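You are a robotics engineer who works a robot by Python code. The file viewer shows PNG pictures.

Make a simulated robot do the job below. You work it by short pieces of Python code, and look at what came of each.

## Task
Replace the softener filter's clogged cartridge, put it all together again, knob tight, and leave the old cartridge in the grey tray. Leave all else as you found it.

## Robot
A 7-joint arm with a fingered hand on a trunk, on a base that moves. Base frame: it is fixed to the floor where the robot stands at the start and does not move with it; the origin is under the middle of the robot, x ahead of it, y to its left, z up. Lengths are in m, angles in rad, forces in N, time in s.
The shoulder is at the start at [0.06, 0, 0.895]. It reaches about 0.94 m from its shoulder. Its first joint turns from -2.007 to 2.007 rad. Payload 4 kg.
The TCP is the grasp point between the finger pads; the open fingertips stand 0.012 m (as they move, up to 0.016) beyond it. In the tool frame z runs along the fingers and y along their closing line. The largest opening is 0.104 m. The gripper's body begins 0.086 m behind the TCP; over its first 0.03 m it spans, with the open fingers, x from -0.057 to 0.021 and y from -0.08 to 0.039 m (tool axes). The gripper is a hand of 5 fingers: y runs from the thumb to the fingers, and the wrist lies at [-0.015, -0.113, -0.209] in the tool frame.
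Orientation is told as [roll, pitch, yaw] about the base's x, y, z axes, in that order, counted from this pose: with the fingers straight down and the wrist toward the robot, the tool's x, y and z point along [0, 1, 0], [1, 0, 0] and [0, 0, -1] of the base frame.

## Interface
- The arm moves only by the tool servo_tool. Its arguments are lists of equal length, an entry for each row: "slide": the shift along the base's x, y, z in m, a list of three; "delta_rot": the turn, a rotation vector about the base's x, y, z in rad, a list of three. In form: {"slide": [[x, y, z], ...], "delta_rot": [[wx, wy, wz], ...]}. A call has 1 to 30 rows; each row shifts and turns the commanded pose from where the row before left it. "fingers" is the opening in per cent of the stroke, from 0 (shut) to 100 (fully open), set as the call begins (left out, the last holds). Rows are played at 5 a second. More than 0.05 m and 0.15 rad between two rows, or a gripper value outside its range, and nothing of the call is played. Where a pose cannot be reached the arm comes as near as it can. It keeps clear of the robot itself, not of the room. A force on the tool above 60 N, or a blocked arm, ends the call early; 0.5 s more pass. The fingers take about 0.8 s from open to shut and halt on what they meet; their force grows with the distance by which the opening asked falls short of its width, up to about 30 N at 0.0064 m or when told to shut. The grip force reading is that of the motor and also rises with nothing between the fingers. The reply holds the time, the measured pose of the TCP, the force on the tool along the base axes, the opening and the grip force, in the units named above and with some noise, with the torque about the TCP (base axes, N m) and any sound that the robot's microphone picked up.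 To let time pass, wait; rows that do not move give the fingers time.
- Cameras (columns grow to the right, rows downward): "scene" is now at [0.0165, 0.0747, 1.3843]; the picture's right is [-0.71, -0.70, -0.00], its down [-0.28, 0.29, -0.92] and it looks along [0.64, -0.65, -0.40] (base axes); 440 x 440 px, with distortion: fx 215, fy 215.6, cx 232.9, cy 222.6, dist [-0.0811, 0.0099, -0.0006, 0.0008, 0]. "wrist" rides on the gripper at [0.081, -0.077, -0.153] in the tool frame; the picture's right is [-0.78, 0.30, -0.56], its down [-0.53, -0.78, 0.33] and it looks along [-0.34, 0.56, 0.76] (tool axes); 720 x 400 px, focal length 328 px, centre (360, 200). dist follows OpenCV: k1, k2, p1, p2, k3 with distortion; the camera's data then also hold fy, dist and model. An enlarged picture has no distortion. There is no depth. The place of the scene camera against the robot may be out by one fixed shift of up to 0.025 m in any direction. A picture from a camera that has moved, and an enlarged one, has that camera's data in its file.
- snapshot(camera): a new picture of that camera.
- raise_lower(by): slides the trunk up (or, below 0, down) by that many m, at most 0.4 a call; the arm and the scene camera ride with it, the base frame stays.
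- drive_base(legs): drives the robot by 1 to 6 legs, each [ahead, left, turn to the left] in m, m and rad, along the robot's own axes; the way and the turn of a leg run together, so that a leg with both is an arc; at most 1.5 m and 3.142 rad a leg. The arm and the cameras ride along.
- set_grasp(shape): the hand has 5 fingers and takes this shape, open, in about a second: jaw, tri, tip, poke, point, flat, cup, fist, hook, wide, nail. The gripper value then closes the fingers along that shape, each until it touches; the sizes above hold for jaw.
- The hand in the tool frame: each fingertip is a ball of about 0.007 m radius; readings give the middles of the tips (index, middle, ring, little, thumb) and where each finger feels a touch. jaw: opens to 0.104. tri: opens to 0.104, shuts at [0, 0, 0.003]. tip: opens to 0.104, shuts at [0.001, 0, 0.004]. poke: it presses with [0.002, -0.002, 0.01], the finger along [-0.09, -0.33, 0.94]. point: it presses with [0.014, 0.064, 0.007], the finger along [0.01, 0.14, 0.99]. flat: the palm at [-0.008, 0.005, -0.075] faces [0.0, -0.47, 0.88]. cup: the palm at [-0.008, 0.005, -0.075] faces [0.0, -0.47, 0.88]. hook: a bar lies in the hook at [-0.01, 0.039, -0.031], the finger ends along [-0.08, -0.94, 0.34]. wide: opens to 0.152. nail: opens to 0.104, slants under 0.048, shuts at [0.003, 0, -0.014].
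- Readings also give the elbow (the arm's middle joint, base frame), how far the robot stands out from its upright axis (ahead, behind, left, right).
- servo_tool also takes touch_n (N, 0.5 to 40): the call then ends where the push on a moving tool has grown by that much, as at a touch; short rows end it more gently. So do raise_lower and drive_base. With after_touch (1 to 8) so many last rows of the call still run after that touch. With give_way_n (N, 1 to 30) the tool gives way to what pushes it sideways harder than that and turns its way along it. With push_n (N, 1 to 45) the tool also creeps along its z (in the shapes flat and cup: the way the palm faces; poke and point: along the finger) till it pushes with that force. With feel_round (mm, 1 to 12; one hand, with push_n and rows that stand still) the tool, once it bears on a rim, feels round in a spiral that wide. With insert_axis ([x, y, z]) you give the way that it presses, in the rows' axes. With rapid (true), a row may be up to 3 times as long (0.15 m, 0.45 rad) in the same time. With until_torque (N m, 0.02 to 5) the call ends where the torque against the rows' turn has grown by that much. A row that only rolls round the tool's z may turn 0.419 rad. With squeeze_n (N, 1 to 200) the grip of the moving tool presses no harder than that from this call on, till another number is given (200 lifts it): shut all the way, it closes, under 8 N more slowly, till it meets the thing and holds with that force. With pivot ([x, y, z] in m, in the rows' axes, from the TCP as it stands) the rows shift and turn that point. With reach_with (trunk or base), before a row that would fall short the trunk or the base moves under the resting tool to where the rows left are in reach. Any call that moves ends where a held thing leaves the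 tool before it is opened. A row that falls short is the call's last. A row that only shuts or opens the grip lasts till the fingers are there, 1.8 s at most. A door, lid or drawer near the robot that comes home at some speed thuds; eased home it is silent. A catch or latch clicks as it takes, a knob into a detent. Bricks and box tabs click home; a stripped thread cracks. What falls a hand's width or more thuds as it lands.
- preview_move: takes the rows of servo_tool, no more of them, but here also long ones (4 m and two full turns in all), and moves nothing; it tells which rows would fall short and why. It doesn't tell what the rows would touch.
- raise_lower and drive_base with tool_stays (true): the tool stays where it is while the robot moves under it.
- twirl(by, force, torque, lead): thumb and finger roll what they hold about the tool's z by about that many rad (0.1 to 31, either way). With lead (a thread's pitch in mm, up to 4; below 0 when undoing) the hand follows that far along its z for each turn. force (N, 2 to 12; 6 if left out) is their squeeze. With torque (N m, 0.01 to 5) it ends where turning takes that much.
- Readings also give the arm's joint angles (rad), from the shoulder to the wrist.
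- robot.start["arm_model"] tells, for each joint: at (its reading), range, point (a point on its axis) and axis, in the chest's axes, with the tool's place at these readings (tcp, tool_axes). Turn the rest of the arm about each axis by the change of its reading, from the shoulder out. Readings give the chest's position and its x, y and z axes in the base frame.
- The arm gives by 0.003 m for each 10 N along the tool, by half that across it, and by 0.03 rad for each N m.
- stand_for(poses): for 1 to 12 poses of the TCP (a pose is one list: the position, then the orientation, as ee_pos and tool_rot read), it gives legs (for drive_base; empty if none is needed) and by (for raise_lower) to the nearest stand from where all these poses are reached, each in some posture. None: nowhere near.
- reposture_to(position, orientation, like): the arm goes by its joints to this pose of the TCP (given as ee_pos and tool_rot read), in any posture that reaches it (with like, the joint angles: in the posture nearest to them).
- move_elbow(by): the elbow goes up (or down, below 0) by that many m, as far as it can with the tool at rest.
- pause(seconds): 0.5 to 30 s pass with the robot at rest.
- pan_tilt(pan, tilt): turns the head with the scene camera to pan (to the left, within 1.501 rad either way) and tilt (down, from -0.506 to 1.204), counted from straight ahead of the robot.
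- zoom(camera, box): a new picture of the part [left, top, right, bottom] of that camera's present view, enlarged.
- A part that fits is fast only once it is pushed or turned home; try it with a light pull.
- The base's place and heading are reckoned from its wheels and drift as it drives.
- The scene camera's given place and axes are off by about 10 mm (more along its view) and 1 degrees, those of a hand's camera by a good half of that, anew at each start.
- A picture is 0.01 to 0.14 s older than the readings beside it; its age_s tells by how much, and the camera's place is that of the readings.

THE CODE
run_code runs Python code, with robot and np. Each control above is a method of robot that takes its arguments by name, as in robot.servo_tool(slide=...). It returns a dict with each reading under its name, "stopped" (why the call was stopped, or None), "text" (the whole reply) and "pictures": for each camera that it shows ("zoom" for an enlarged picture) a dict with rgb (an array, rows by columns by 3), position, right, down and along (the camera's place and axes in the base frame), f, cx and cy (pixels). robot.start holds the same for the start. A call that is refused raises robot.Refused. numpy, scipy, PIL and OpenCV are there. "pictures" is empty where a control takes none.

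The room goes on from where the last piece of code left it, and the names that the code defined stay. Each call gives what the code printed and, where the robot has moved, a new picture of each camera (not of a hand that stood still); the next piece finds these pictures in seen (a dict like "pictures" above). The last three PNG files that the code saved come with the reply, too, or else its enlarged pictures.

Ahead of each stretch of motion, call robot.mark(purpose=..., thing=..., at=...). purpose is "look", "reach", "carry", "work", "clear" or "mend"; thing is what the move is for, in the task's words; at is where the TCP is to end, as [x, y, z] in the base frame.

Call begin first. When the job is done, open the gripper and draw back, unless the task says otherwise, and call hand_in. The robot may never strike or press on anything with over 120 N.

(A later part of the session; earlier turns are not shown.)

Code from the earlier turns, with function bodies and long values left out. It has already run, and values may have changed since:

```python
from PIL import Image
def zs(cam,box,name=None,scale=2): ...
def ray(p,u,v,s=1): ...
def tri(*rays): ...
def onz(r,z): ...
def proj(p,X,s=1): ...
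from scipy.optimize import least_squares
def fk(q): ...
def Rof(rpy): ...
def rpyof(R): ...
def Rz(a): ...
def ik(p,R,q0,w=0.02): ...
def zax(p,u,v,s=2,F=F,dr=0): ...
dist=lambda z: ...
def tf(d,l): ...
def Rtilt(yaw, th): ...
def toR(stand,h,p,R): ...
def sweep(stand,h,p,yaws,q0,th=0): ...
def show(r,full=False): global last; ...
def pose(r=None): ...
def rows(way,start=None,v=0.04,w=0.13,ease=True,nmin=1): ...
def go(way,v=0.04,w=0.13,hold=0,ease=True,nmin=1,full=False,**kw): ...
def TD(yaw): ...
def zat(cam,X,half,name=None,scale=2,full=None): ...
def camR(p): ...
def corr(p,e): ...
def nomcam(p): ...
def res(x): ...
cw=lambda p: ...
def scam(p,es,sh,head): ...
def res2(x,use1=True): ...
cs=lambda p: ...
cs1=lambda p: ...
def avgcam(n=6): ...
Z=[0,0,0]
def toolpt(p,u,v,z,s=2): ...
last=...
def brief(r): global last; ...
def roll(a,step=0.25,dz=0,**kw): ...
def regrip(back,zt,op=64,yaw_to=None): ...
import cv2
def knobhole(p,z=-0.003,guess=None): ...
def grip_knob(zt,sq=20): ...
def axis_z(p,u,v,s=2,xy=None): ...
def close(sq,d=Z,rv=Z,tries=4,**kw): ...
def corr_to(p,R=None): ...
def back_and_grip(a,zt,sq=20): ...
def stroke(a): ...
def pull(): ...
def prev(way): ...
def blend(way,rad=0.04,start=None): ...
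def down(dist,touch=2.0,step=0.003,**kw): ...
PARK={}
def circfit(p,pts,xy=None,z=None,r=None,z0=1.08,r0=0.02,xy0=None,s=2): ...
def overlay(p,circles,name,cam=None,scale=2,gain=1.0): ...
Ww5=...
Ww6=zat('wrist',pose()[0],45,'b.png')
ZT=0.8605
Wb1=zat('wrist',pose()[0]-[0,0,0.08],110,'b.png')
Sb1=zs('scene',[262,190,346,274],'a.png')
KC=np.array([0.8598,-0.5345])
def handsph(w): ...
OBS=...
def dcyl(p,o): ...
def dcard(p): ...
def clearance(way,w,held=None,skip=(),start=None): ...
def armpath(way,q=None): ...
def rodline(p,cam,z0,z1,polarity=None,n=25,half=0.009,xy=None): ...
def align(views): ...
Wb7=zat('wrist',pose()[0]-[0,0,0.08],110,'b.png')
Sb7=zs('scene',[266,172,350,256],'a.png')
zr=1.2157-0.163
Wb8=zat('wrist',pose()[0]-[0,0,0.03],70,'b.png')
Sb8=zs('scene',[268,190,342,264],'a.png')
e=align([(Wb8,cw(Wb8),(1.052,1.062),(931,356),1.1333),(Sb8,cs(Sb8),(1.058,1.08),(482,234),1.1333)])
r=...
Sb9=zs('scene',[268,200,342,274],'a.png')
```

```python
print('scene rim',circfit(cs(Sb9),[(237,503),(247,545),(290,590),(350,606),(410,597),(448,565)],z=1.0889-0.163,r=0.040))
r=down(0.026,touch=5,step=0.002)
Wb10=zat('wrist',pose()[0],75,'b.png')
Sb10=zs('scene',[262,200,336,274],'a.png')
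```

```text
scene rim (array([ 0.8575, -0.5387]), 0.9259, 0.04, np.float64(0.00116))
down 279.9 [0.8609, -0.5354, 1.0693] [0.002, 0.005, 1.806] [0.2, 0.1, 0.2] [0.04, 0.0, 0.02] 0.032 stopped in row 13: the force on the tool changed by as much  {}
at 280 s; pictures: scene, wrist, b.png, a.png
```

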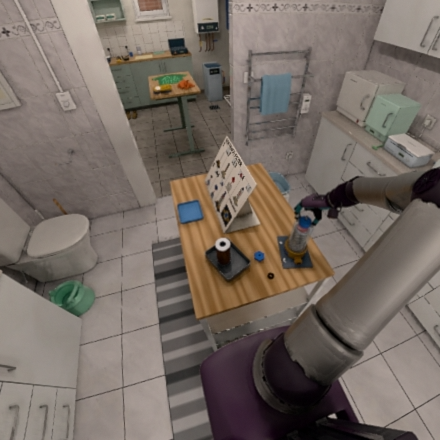

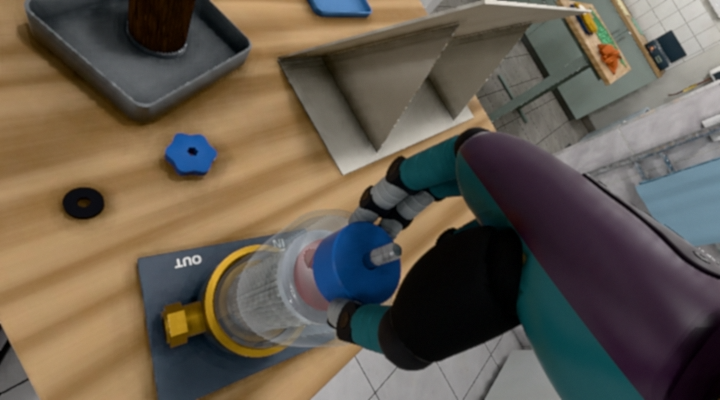

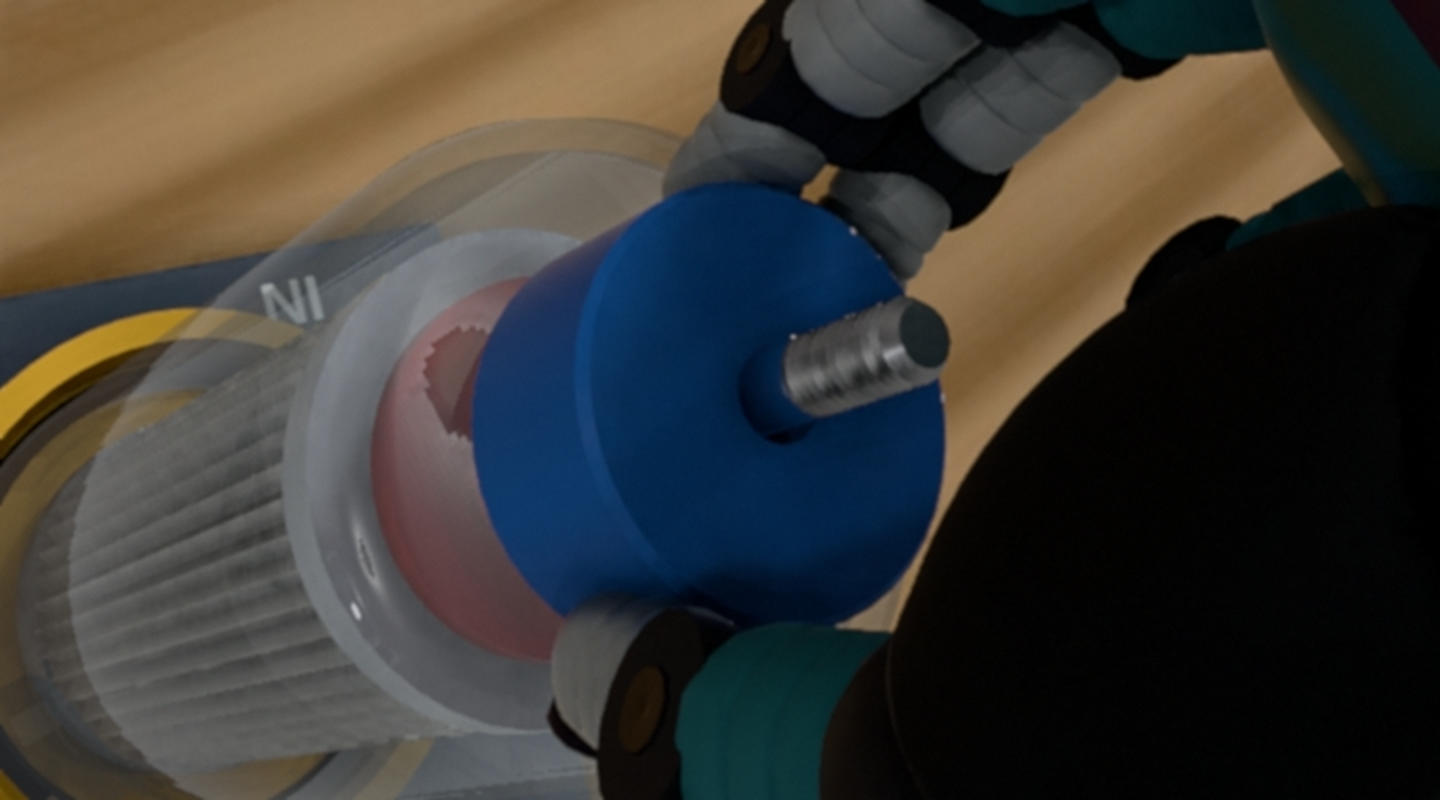

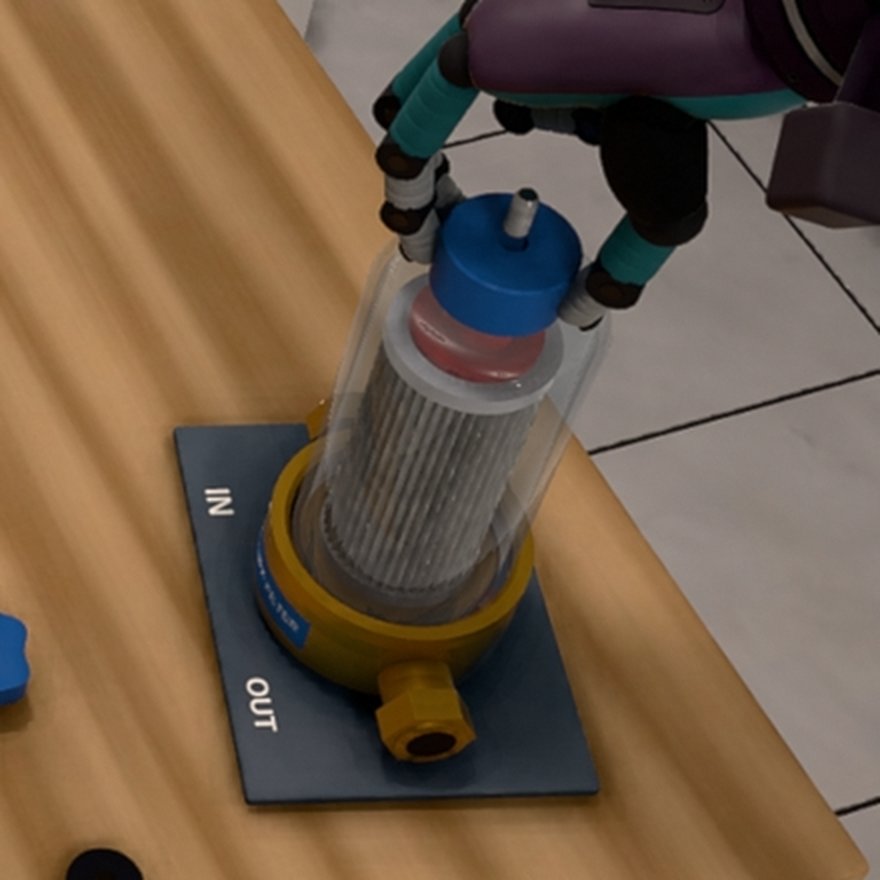

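```python
robot.mark(purpose='clear',thing='clear bowl',at=[*KC,1.14])
r=brief(robot.servo_tool(slide=[Z,Z],delta_rot=[Z]*2,fingers=56))
wP,wR=PARK['washer'];hw=toolpt(Ww6,700,457,0.004);print(wP,'washer at release',hw,'held',toolpt(Ww5,735,445,0.004))
wT=wP+wR@np.array([hw[0],hw[1]+0.001,0])
robot.mark(purpose='reach',thing='black washer',at=wT.tolist())
P,R=pose()
go(blend([([P[0],P[1],1.15],None),([wT[0],wT[1],1.12],TD(1.4)),([wT[0],wT[1],0.91],TD(1.308))],rad=[0.025,0.07]),hold=1)
r=brief(robot.servo_tool(slide=[[0,0,-0.01],[0,0,-0.012],[0,0,-0.006],Z],delta_rot=[Z]*4,fingers=37))
Ww7=zat('wrist',pose()[0]-[0,0,0.01],45,'b.png');print(wT)
```

```text
281.6 [0.8607, -0.5355, 1.0695] [0.002, 0.005, 1.806] F [0.0, 0.4, -0.4] [0.29, 0.25, -0.13] T [0.01, 0.02, 0.03] op 0.0603 0.1 None {}
[ 0.6934 -0.5585  0.8724] washer at release [ 0.001 -0.001  0.004] held [-0.0005  0.0006  0.004 ]
{'clock': 285.4, 'ee_pos': [0.6948, -0.559, 0.9097], 'tool_rot': [-0.004, -0.005, 1.305], 'wrist_force': [-0.5, 0.1, 0.5], 'torque': [0.0, -0.03, -0.02], 'opening': 0.0601, 'grip_force': 0.0} STOP: None
    joints allow a turn about the tool's z of : [4.887, -3.665]
286.7 [0.6937, -0.5591, 0.8795] [-0.004, -0.005, 1.305] F [-0.2, -0.1, -0.7] None T [0.02, 0.01, 0.02] op 0.0368 0.1 None {}
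[ 0.6924 -0.5583  0.8724]
at 287 s; pictures: scene, wrist, b.png
```

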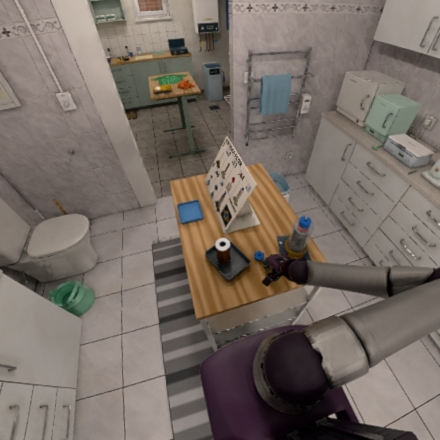

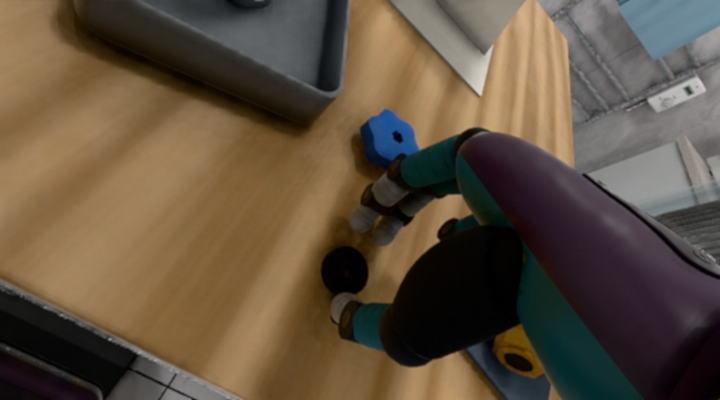

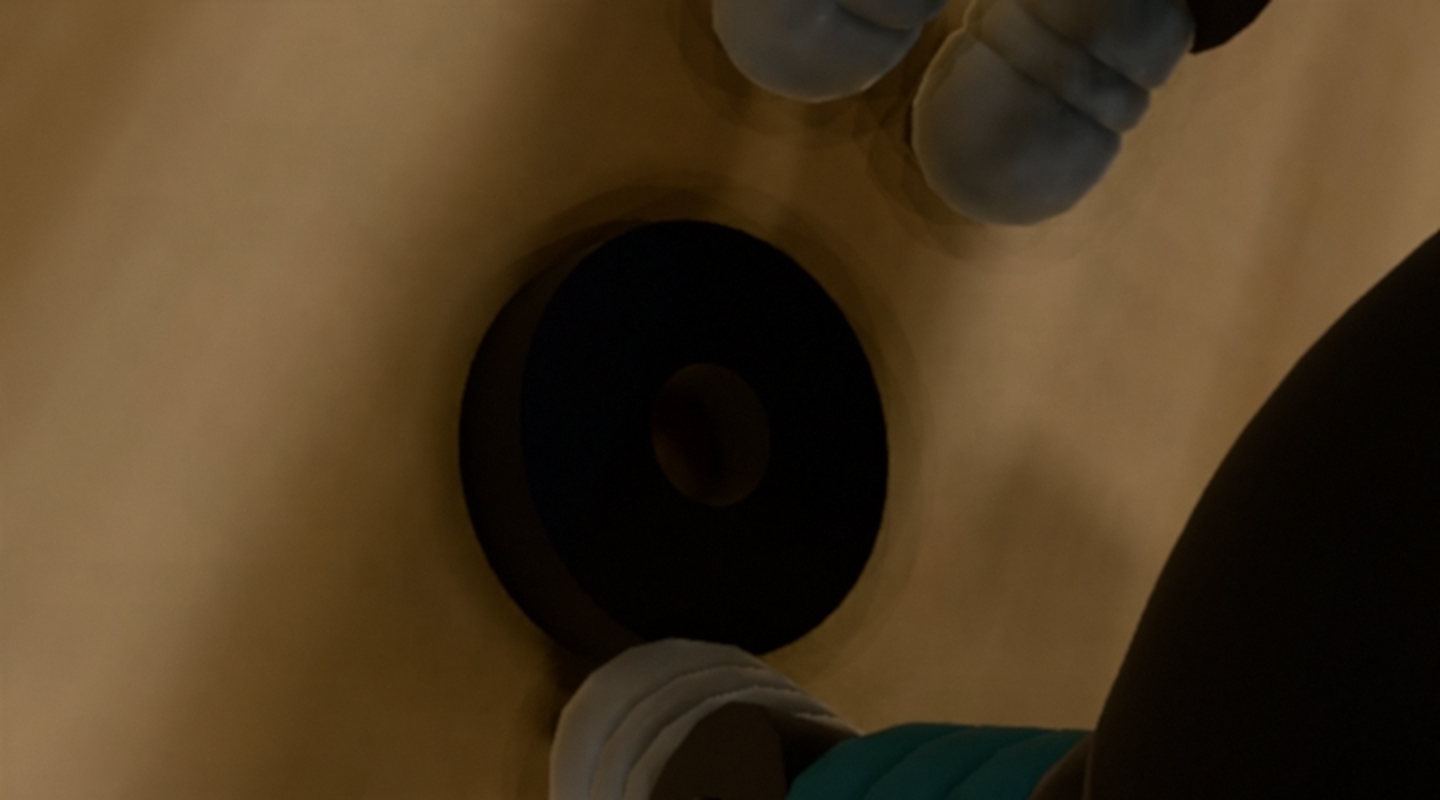

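```python
h=toolpt(Ww7,711,434,0.8795-0.8685);print(h,last['elbow'])
P,R=pose();d=R@np.array([h[0],h[1]+0.0003,0])*0.8
r=robot.servo_tool(slide=[[d[0],d[1],-0.002]]+[[0,0,-0.0015]]*7,delta_rot=[Z]*8,touch_n=2.5);brief(r);print(r.get('touch'))
if r['stopped']:
    close(6)
Ww8=zat('wrist',pose()[0]-[0,0,0.005],45,'b.png')
```

```text
[ 0.0012 -0.0024  0.011 ] [0.7563, -0.9381, 1.2944]
288.9 [0.6926, -0.5577, 0.8724] [-0.006, -0.003, 1.305] F [0.7, -0.5, 1.6] None T [-0.06, 0.01, 0.02] op 0.0398 0.0 stopped in row 8: the force on the tool changed by as much as was asked; the commanded pose now lies on the row's line, as far along as the tool got {'stopped in row 8': "the force on the tool changed by as much as was asked; the commanded pose now lies on the row's line, as far along as the tool got"}
[None, None, None, None, [0.0033, -0.0301, 0.0118]]
291.2 [0.6922, -0.5581, 0.8727] [-0.004, -0.005, 1.305] F [-0.6, 1.4, 0.6] [0.15, -0.02, 1.34] T [-0.02, -0.01, 0.04] op 0.0218 5.9 None {}
   touch [[0.0057, 0.0096, 0.0049], [-0.0077, 0.011, 0.004], None, None, [-0.0021, -0.0157, 0.0044]] tips [[0.0089, 0.0142, 0.0038], [-0.0085, 0.0169, 0.0038], [0.0002, -0.0211, 0.0027]]
at 291 s; pictures: scene, wrist, b.png
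```

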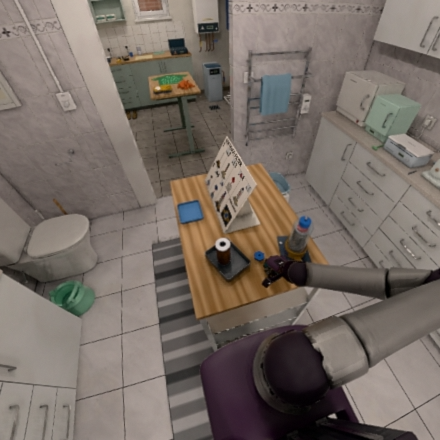

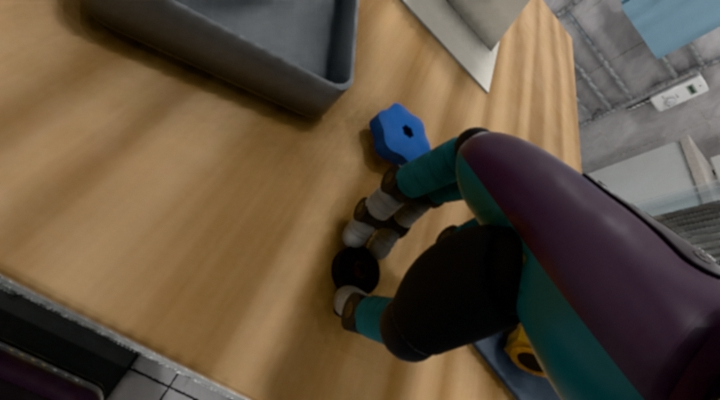

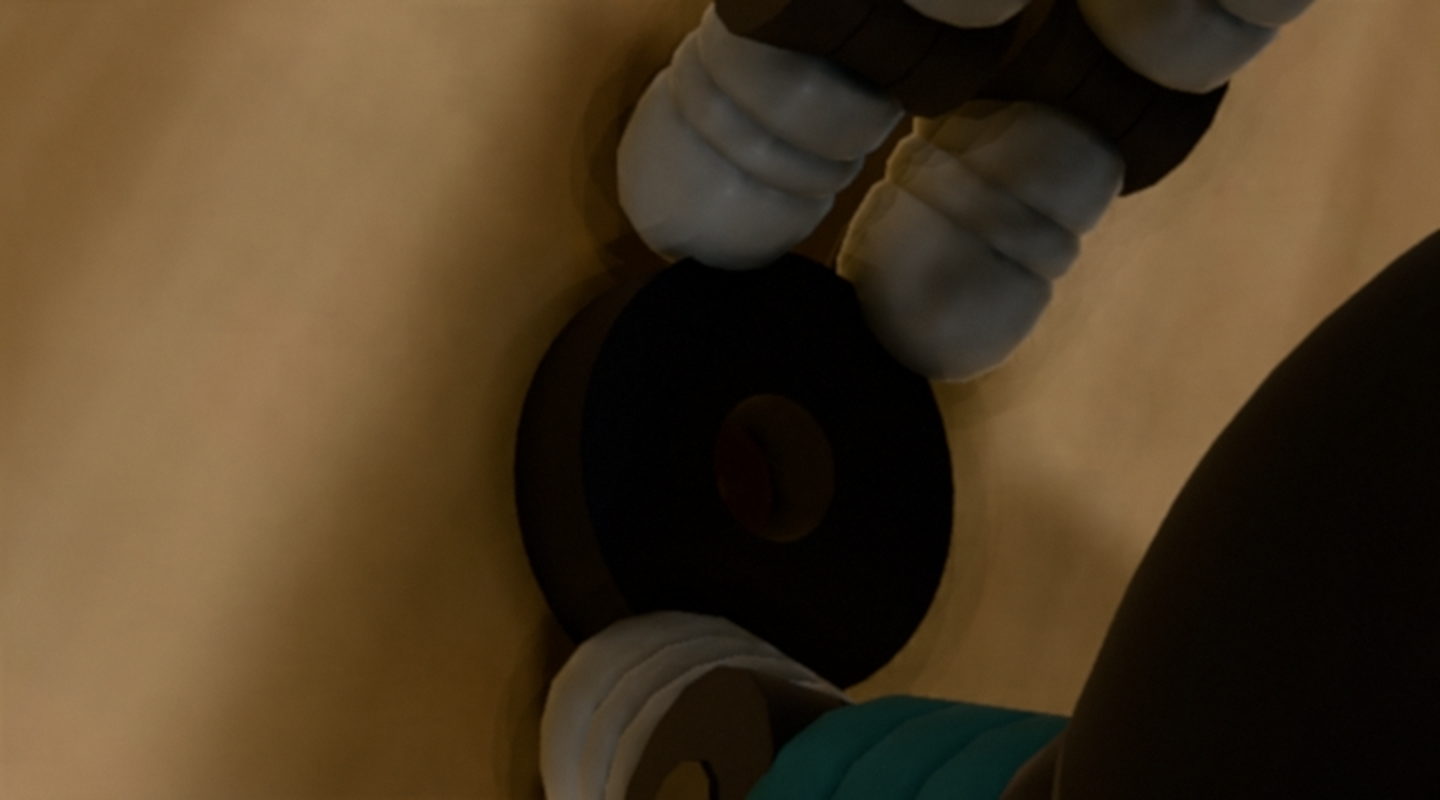

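```python
robot.mark(purpose='carry',thing='black washer onto the rod',at=[0.8604,-0.534,1.088])
r=brief(robot.servo_tool(slide=[[0,0,0.003],[0,0,0.006],[0,0,0.008]],delta_rot=[Z]*3));t=r.get('touch');print(t)
Ww9=zat('wrist',pose()[0]-[0,0,0.005],45,'c.png')
if t and all(t[i] is not None for i in (0,1,4)) and r['opening']>0.018:
    P,R=pose()
    go(blend([([P[0],P[1],1.145],None),([0.8604,-0.5338,1.15],TD(1.95)),([0.8604,-0.5338,1.119],TD(2.0))],rad=[0.07,0.015]),v=0.033,hold=2)
    Ww10=zat('wrist',pose()[0]-[0,0,0.015],45,'b.png')
    Sw10=zs('scene',[272,190,346,264],'a.png')
```

```text
292.4 [0.6919, -0.5584, 0.8892] [-0.004, -0.005, 1.305] F [1.1, 0.8, -0.3] None T [-0.05, 0.01, 0.01] op 0.0207 4.4 None {}
[[0.0058, 0.0109, 0.0043], [-0.0072, 0.0113, 0.0036], None, None, [-0.0012, -0.0161, 0.0058]]
{'clock': 294.6, 'ee_pos': [0.699, -0.5575, 1.0914], 'tool_rot': [0.0, -0.006, 1.321], 'wrist_force': [-0.2, 0.8, 0.1], 'torque': [0.01, 0.0, -0.01], 'opening': 0.0056, 'grip_force': 0.1} STOP: stopped in row 9: the held thing left the tool; the commanded pose is now the measured one
    joints allow a turn about the tool's z of : [6.283, -3.491]
    heard : thud
    stopped in row 9 : the held thing left the tool; the commanded pose is now the measured one
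at 295 s; pictures: scene, wrist, c.png, b.png, a.png
```

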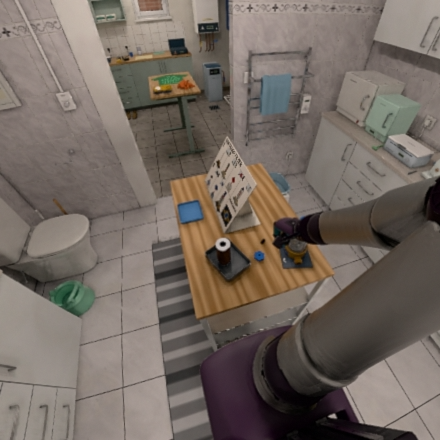

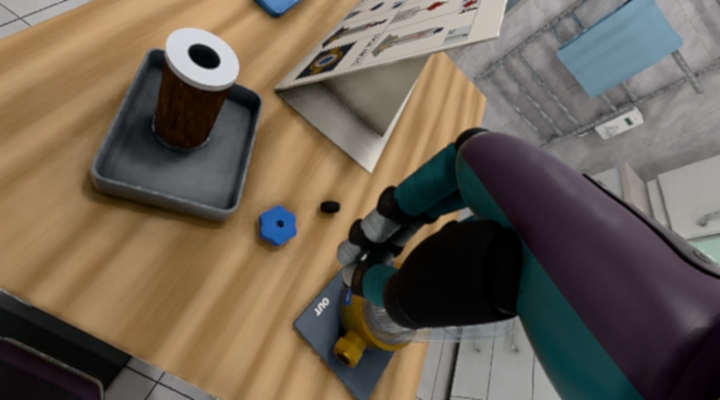

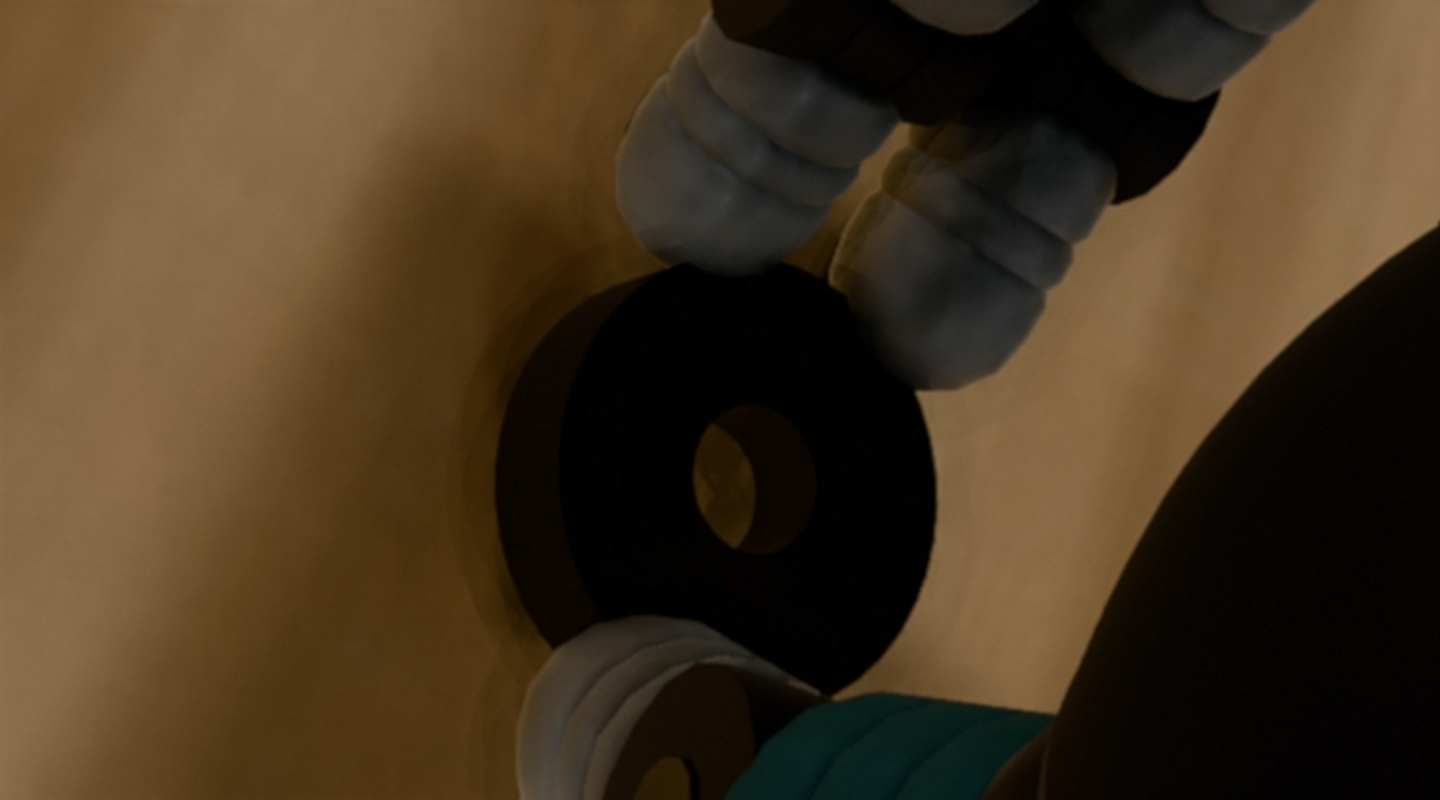

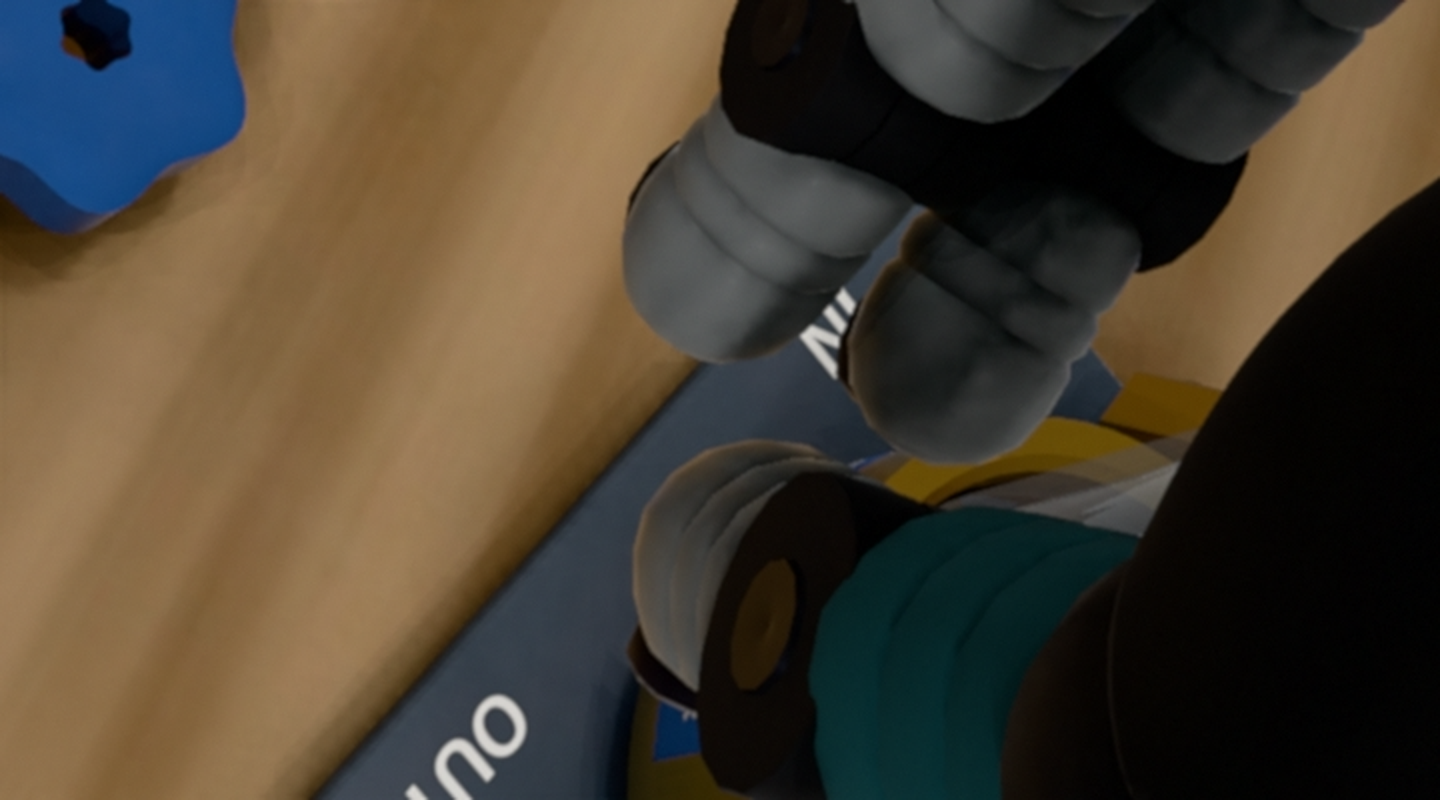

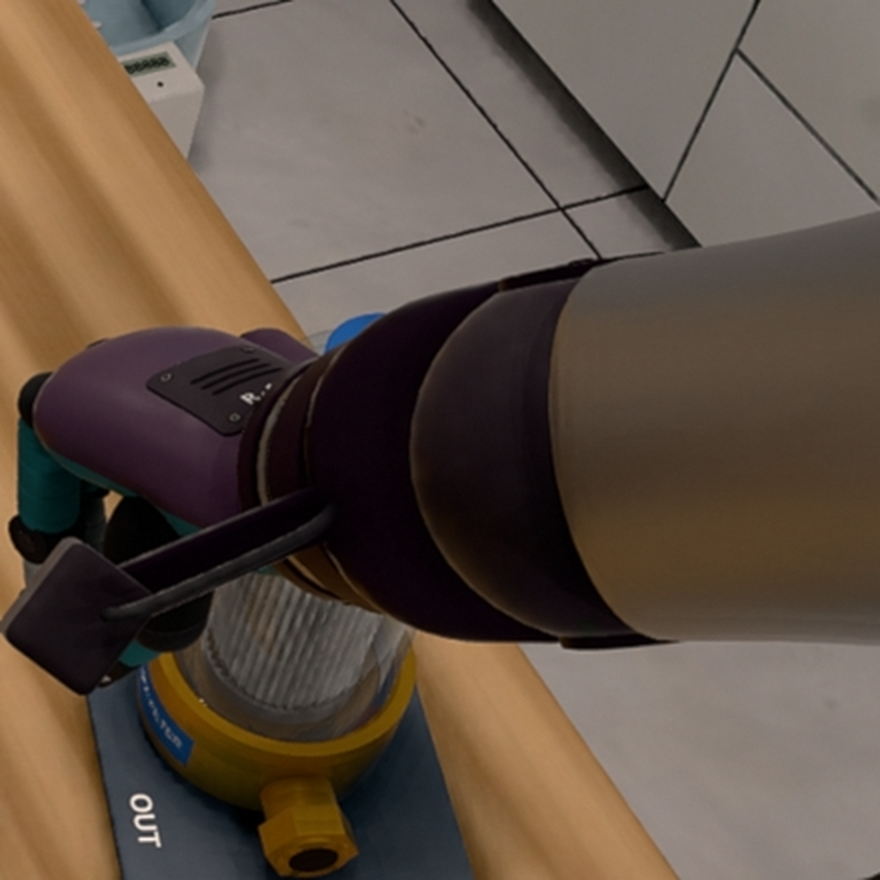

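```python
a=robot.snapshot(camera='wrist')['pictures']['wrist'];b=robot.snapshot(camera='scene')['pictures']['scene']
Image.fromarray(a['rgb']).resize((1440,800),Image.LANCZOS).save('a.png')
Sx=zs('scene',[190,170,340,320],'b.png')
```

```text
at 295 s; pictures: a.png, b.png
```

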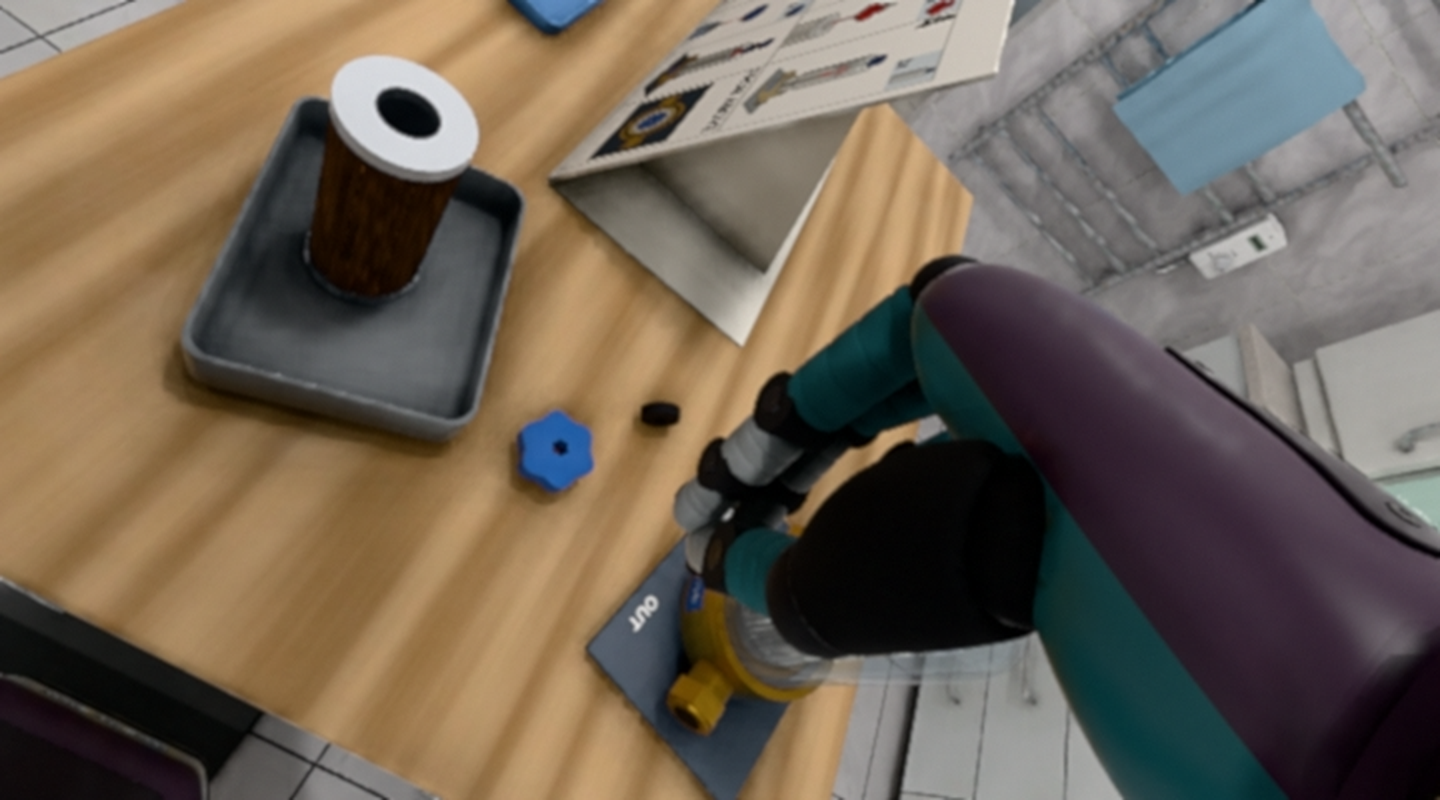

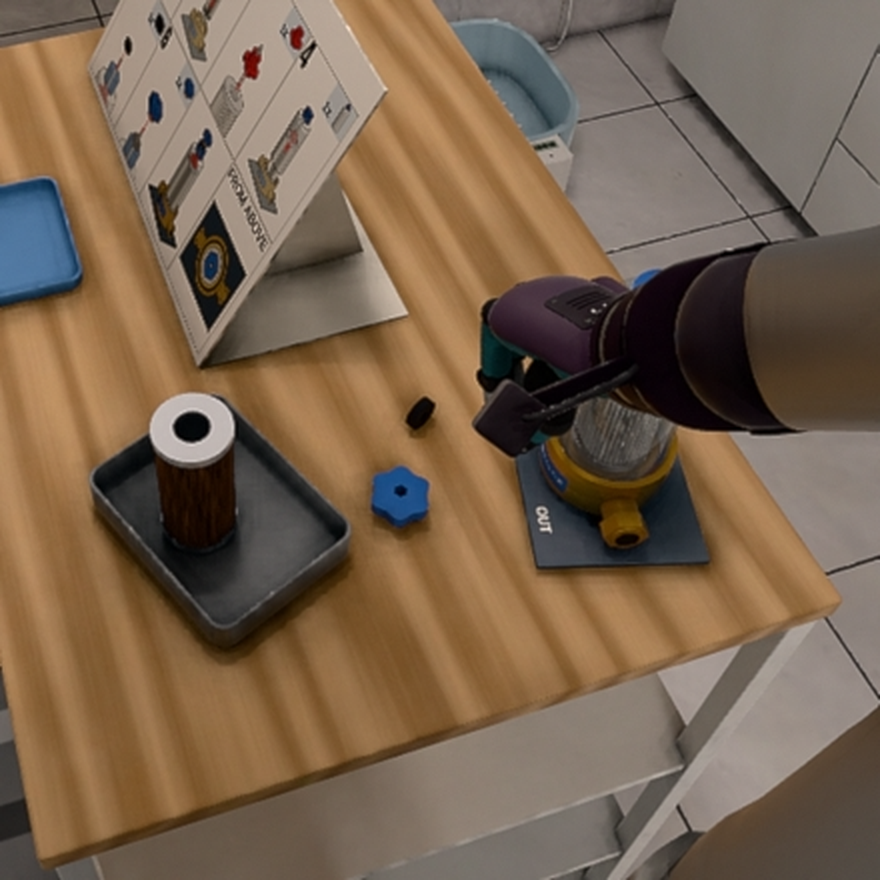

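```python
robot.mark(purpose='mend',thing='fallen black washer',at=[0.78,-0.41,0.875])
r=brief(robot.pause(seconds=1.0))
WX=np.array([0.78,-0.41,0.874])
Wx1=zat('wrist',WX,45,'a.png')
Sx1=zat('scene',WX,37,'b.png')
```

```text
296.4 [0.6976, -0.5572, 1.091] [-0.002, -0.003, 1.317] F [-0.2, 0.5, -0.5] [-0.07, 0.0, -0.01] T [0.02, -0.02, -0.04] op 0.0 5.8 None {}
at 296 s; pictures: scene, wrist, a.png, b.png
```

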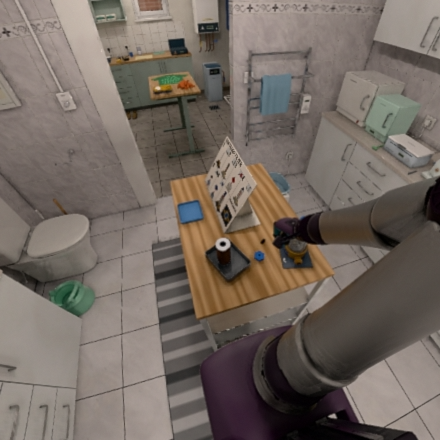

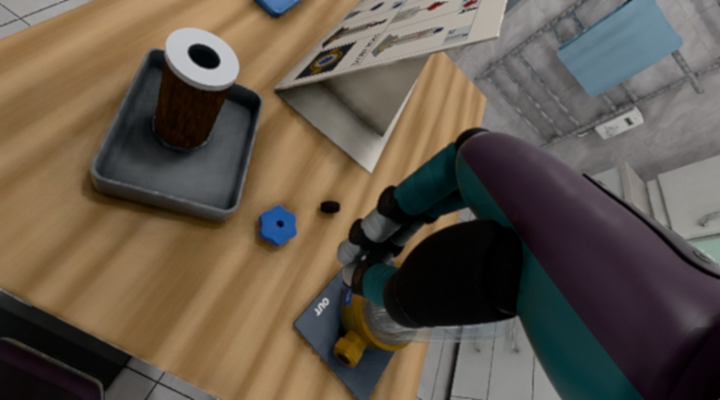

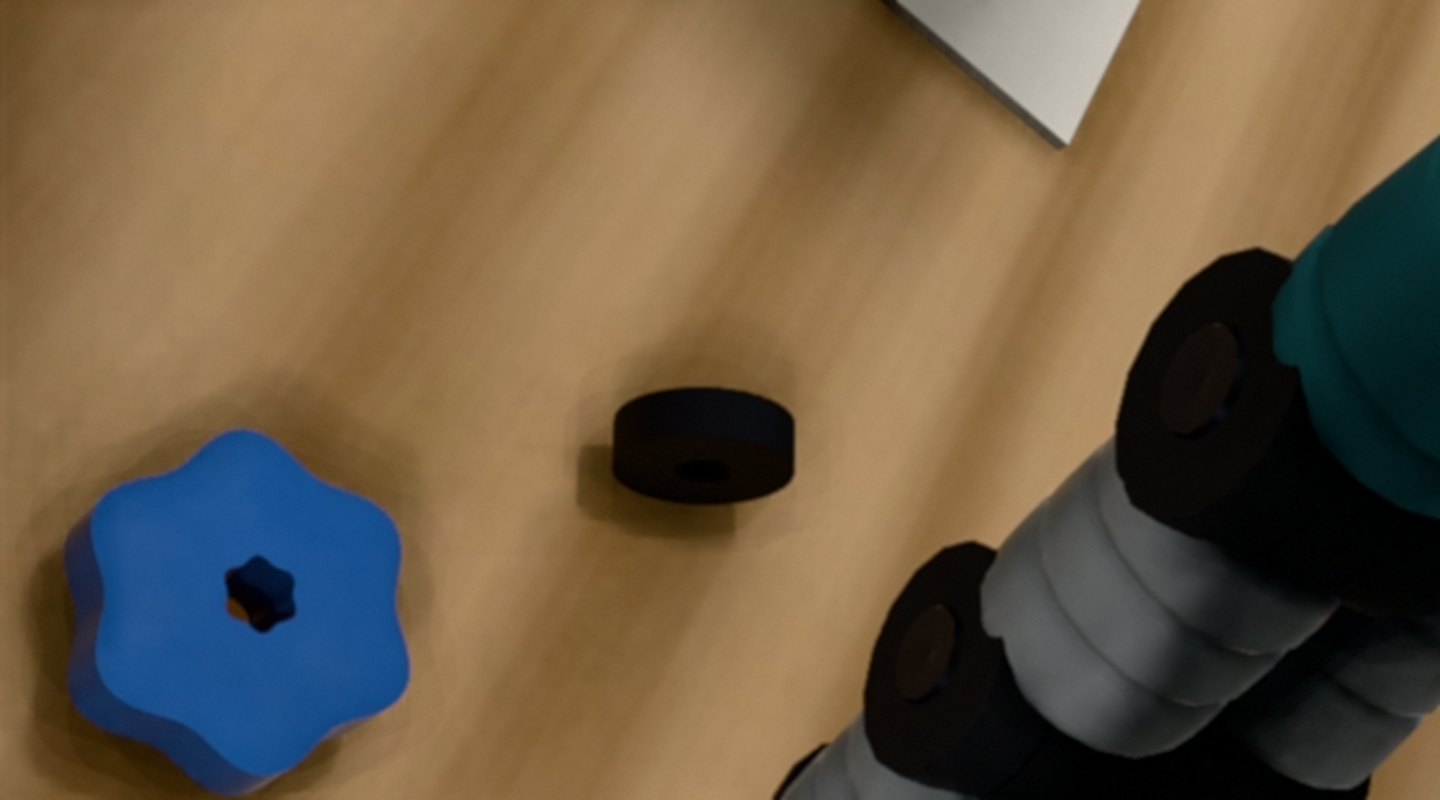

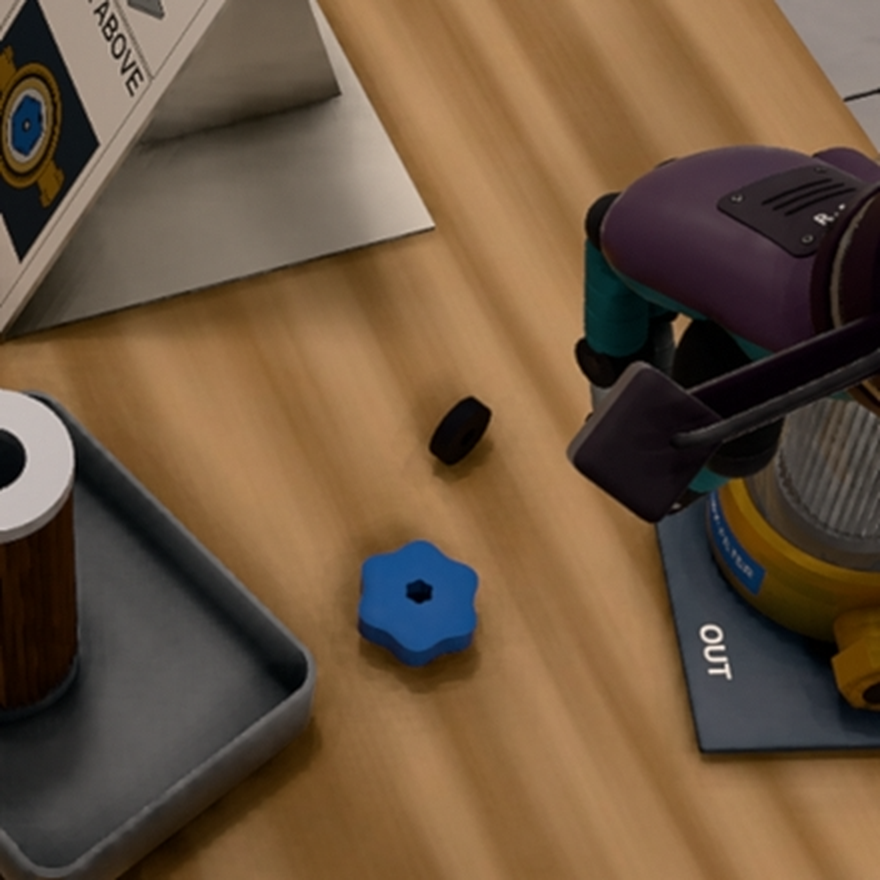

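```python
def hullpts(p,cam,X,rad=0.022,th=None,gain=1):
    g=proj(cam,X);R=int(rad*p['f']/((np.array(X)-cam['position'])@cam['along']));u0,v0=int(g[0])-R,int(g[1])-R
    u0=max(u0,0);v0=max(v0,0)
    sub=cv2.GaussianBlur(p['rgb'][v0:v0+2*R,u0:u0+2*R,0].astype(np.float32),(0,0),0.7)
    th=th or (np.percentile(sub,3)*0.6+np.percentile(sub,40)*0.4)
    n,lab,st,ce=cv2.connectedComponentsWithStats((sub<th).astype(np.uint8))
    i=1+np.argmin([np.linalg.norm(c-[g[0]-u0,g[1]-v0])+(1e3 if s_[4]<200 else 0) for c,s_ in zip(ce[1:],st[1:])])
    return np.argwhere(lab==i)[:,::-1]+[u0+0.5,v0+0.5]
ANG=np.linspace(0,2*np.pi,36,endpoint=False);DIR=np.c_[np.cos(ANG),np.sin(ANG)]
def diskpts(c,axis,r=0.014,t=0.008):
    axis=np.array(axis)/np.linalg.norm(axis);a=np.cross(axis,[0.3,0.1,1.]);a/=np.linalg.norm(a);b=np.cross(axis,a)
    th=np.linspace(0,2*np.pi,72,endpoint=False)
    return np.array([c+s_*t/2*axis+r*(np.cos(x)*a+np.sin(x)*b) for s_ in (-1,1) for x in th])
def projn(cam,X):
    q=X-cam['position'];z=q@cam['along'];return np.c_[cam['cx']+cam['f']*(q@cam['right'])/z,cam['cy']+cam['f']*(q@cam['down'])/z]
def fitstanding(p,cam,X0,a0):
    sup=(hullpts(p,cam,X0)@DIR.T).max(0)+0.5
    f=lambda x:(projn(cam,diskpts(np.r_[x[:2],ZT+0.014],[-np.sin(x[2]),np.cos(x[2]),0]))@DIR.T).max(0)-sup
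    so=least_squares(f,[X0[0],X0[1],a0],x_scale=[0.001,0.001,0.05]);return so.x,np.abs(so.fun).max()
x0=onz(ray(cw(Wx1),704,446,2),ZT+0.014);e1=onz(ray(cw(Wx1),795,450,2),ZT+0.014)-onz(ray(cw(Wx1),613,450,2),ZT+0.014);a0=np.arctan2(e1[1],e1[0]);print(x0,a0,np.linalg.norm(e1))
print(fitstanding(Wx1,cw(Wx1),x0,a0));print(fitstanding(Sx1,cs(Sx1),x0,a0))
print('knob',onz(ray(cw(Wx1),260,594,2),0.8855),onz(ray(cs(Sx1),419,591,2),0.8855),PARK['knob'][0])
```

```text
[ 0.7791 -0.4143  0.8745] 0.3390586679136813 0.03255177669759367
(array([ 0.7789, -0.415 ,  0.1352]), np.float64(3.6251715752247833))
(array([ 0.7759, -0.4138,  0.1429]), np.float64(1.2111249321175137))
knob [ 0.7123 -0.4639  0.8855] [ 0.7093 -0.463   0.8855] [ 0.7128 -0.463   0.8822]
at 296 s; pictures: none, as the robot has not moved
```

```python
OBS.pop('bowl');OBS.pop('cap');OBS.pop('fit');OBS['filter']=(KC,ZT,1.056,0.042);OBS['collar']=(KC,ZT,1.077,0.023)
WS=np.array([0.7785,-0.4147,ZT+0.014]);YW=0.14
P,R=pose()
wayW=blend([([WS[0]-0.01,WS[1]-0.01,1.06],TD(0.3)),([WS[0],WS[1],0.915],TD(YW))],rad=[0.05])
clearance(wayW+[(WS+[0,0,0.004],TD(YW))],0.046)
RH=Rtilt(0.35,np.pi/2)
wayH=blend([([WS[0],WS[1],1.13],TD(YW)),([0.82,-0.51,1.19],Rtilt(0.25,1.0)),([*KC,1.16],RH),([*KC,1.085],RH)],rad=[0.05,0.04,0.02],start=(WS,TD(YW)))
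clearance(wayH,0.028,start=(WS+[0,0,0.004],TD(YW)),skip=('rod',))
prev([([WS[0]-0.01,WS[1]-0.01,1.06],TD(0.3)),([WS[0],WS[1],0.878],TD(YW)),([WS[0],WS[1],1.13],TD(YW)),([0.82,-0.51,1.19],Rtilt(0.25,1.0)),([*KC,1.16],RH),([*KC,1.08],RH)])
for q,e,w in armpath(wayW+[(WS,TD(YW))]+wayH)[::3]: print(q,e,w)
r=show(robot.set_grasp(shape='tip'));print(r['fingertips'])
```

```text
{'rod': (0.071, 16, 0.37), 'base': (0.015, 16, 0.98), 'knob': (0.016, 11, 0.98), 'oldtray': (0.063, 24, 0.98), 'filter': (0.039, 16, 0.65), 'collar': (0.058, 16, 0.59), 'card': (0.066, 24, 0.98), 'table': (0.005, 0, 0.98)}
{'base': (0.023, 16, 0.0), 'knob': (0.025, 11, 0.0), 'oldtray': (0.068, 24, 0.0), 'filter': (0.008, 15, 0.99), 'collar': (-0.011, 5, 0.99), 'card': (0.069, 24, 0.0), 'table': (0.013, 10, 0.0)}
every row is in reach

[ 1.2285  0.3528  0.7219  2.2585  1.1035  0.1032 -1.6289] [ 0.5618 -0.8266  1.5739] [ 0.6768 -0.6487  1.2954]
[ 0.9274  0.4926  0.6587  2.1163  1.4083 -0.3372 -1.4504] [ 0.5993 -0.7777  1.5538] [ 0.6636 -0.5669  1.2821]
[ 0.6802  0.7443  0.594   1.8612  1.5383 -0.7301 -1.1785] [ 0.6442 -0.7036  1.5029] [ 0.6646 -0.4723  1.241 ]
[ 0.5598  1.062   0.4813  1.7097  1.3432 -0.8109 -0.862 ] [ 0.6821 -0.6379  1.4159] [ 0.6683 -0.4453  1.1241]
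[ 0.5873  0.9738  0.5212  1.7416  1.4247 -0.8218 -0.9439] [ 0.6741 -0.6542  1.4422] [ 0.6683 -0.4453  1.1615]
[ 0.6894  0.7205  0.6674  1.7661  1.7164 -0.8843 -1.2471] [ 0.6399 -0.7086  1.5084] [ 0.6683 -0.4453  1.2796]
[ 1.0327  0.4407  0.7666  1.9569  1.8117 -0.4415 -1.2693] [ 0.5876 -0.7977  1.562 ] [ 0.6977 -0.5477  1.3433]
[ 1.0565  0.3267  0.3706  2.1157  2.0244  0.3353 -1.3938] [ 0.5517 -0.8073  1.5769] [ 0.7372 -0.6666  1.3157]
[ 1.2824  0.5784  0.3432  2.085   1.9447  0.8794 -1.3821] [ 0.6318 -0.8374  1.5385] [ 0.7841 -0.744   1.2376]
[ 1.3685  1.0075  0.3419  1.8856  1.8346  1.2159 -1.3916] [ 0.7335 -0.8692  1.4323] [ 0.825  -0.7699  1.1095]
{'clock': 297.3, 'ee_pos': [0.6976, -0.5572, 1.091], 'tool_rot': [-0.002, -0.003, 1.317], 'wrist_force': [-0.3, -0.6, 0.7], 'torque': [-0.01, 0.02, -0.01], 'opening': 0.0939, 'grip_force': 0.1} STOP: None
[[0.0013, 0.0571, 0.0031], [-0.0097, -0.0047, -0.0462], [-0.0248, -0.0072, -0.057], [-0.0367, -0.0077, -0.063], [0.0001, -0.0572, 0.0018]]
at 297 s; pictures: scene, wrist
```

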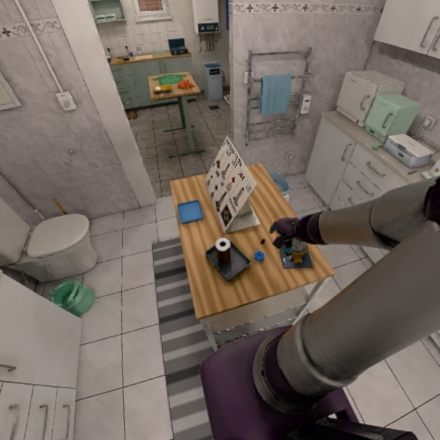

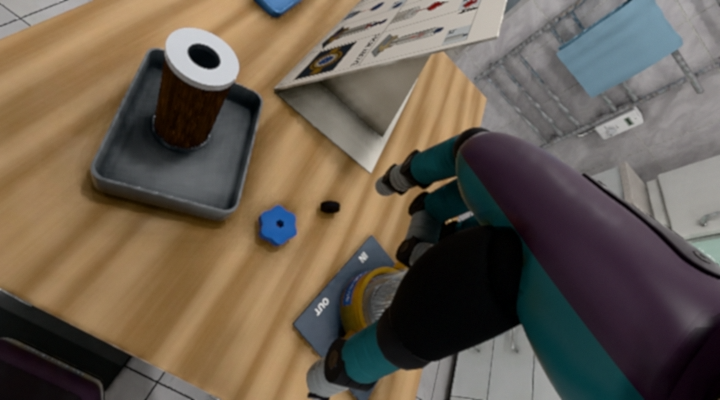

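```python
robot.mark(purpose='mend',thing='pick up the fallen black washer',at=(WS+[0,0,0.003]).tolist())
go(wayW,fingers=45,hold=2)
print(last['fingertips'])
Wx2=zat('wrist',WS+[0,0,0.012],50,'b.png')
print(fitstanding(Wx2,cw(Wx2),WS,YW))
Sx2=zat('scene',WS,37,'a.png')
```

```text
{'clock': 300.6, 'ee_pos': [0.7775, -0.4166, 0.9139], 'tool_rot': [-0.002, -0.001, 0.141], 'wrist_force': [0.1, 0.9, 0.0], 'torque': [0.01, 0.01, 0.01], 'opening': 0.0462, 'grip_force': 0.1} STOP: None
    mean force : [0.74, -0.15, -0.18]
    joints allow a turn about the tool's z of : [5.236, -4.014]
[[0.0, 0.0304, 0.0037], [-0.0084, -0.0036, -0.0473], [-0.0253, -0.0069, -0.0546], [-0.0364, -0.0075, -0.0614], [0.0001, -0.0313, 0.0025]]
(array([ 0.7805, -0.4156,  0.1154]), np.float64(1.3485016503910003))
at 301 s; pictures: scene, wrist, b.png, a.png
```

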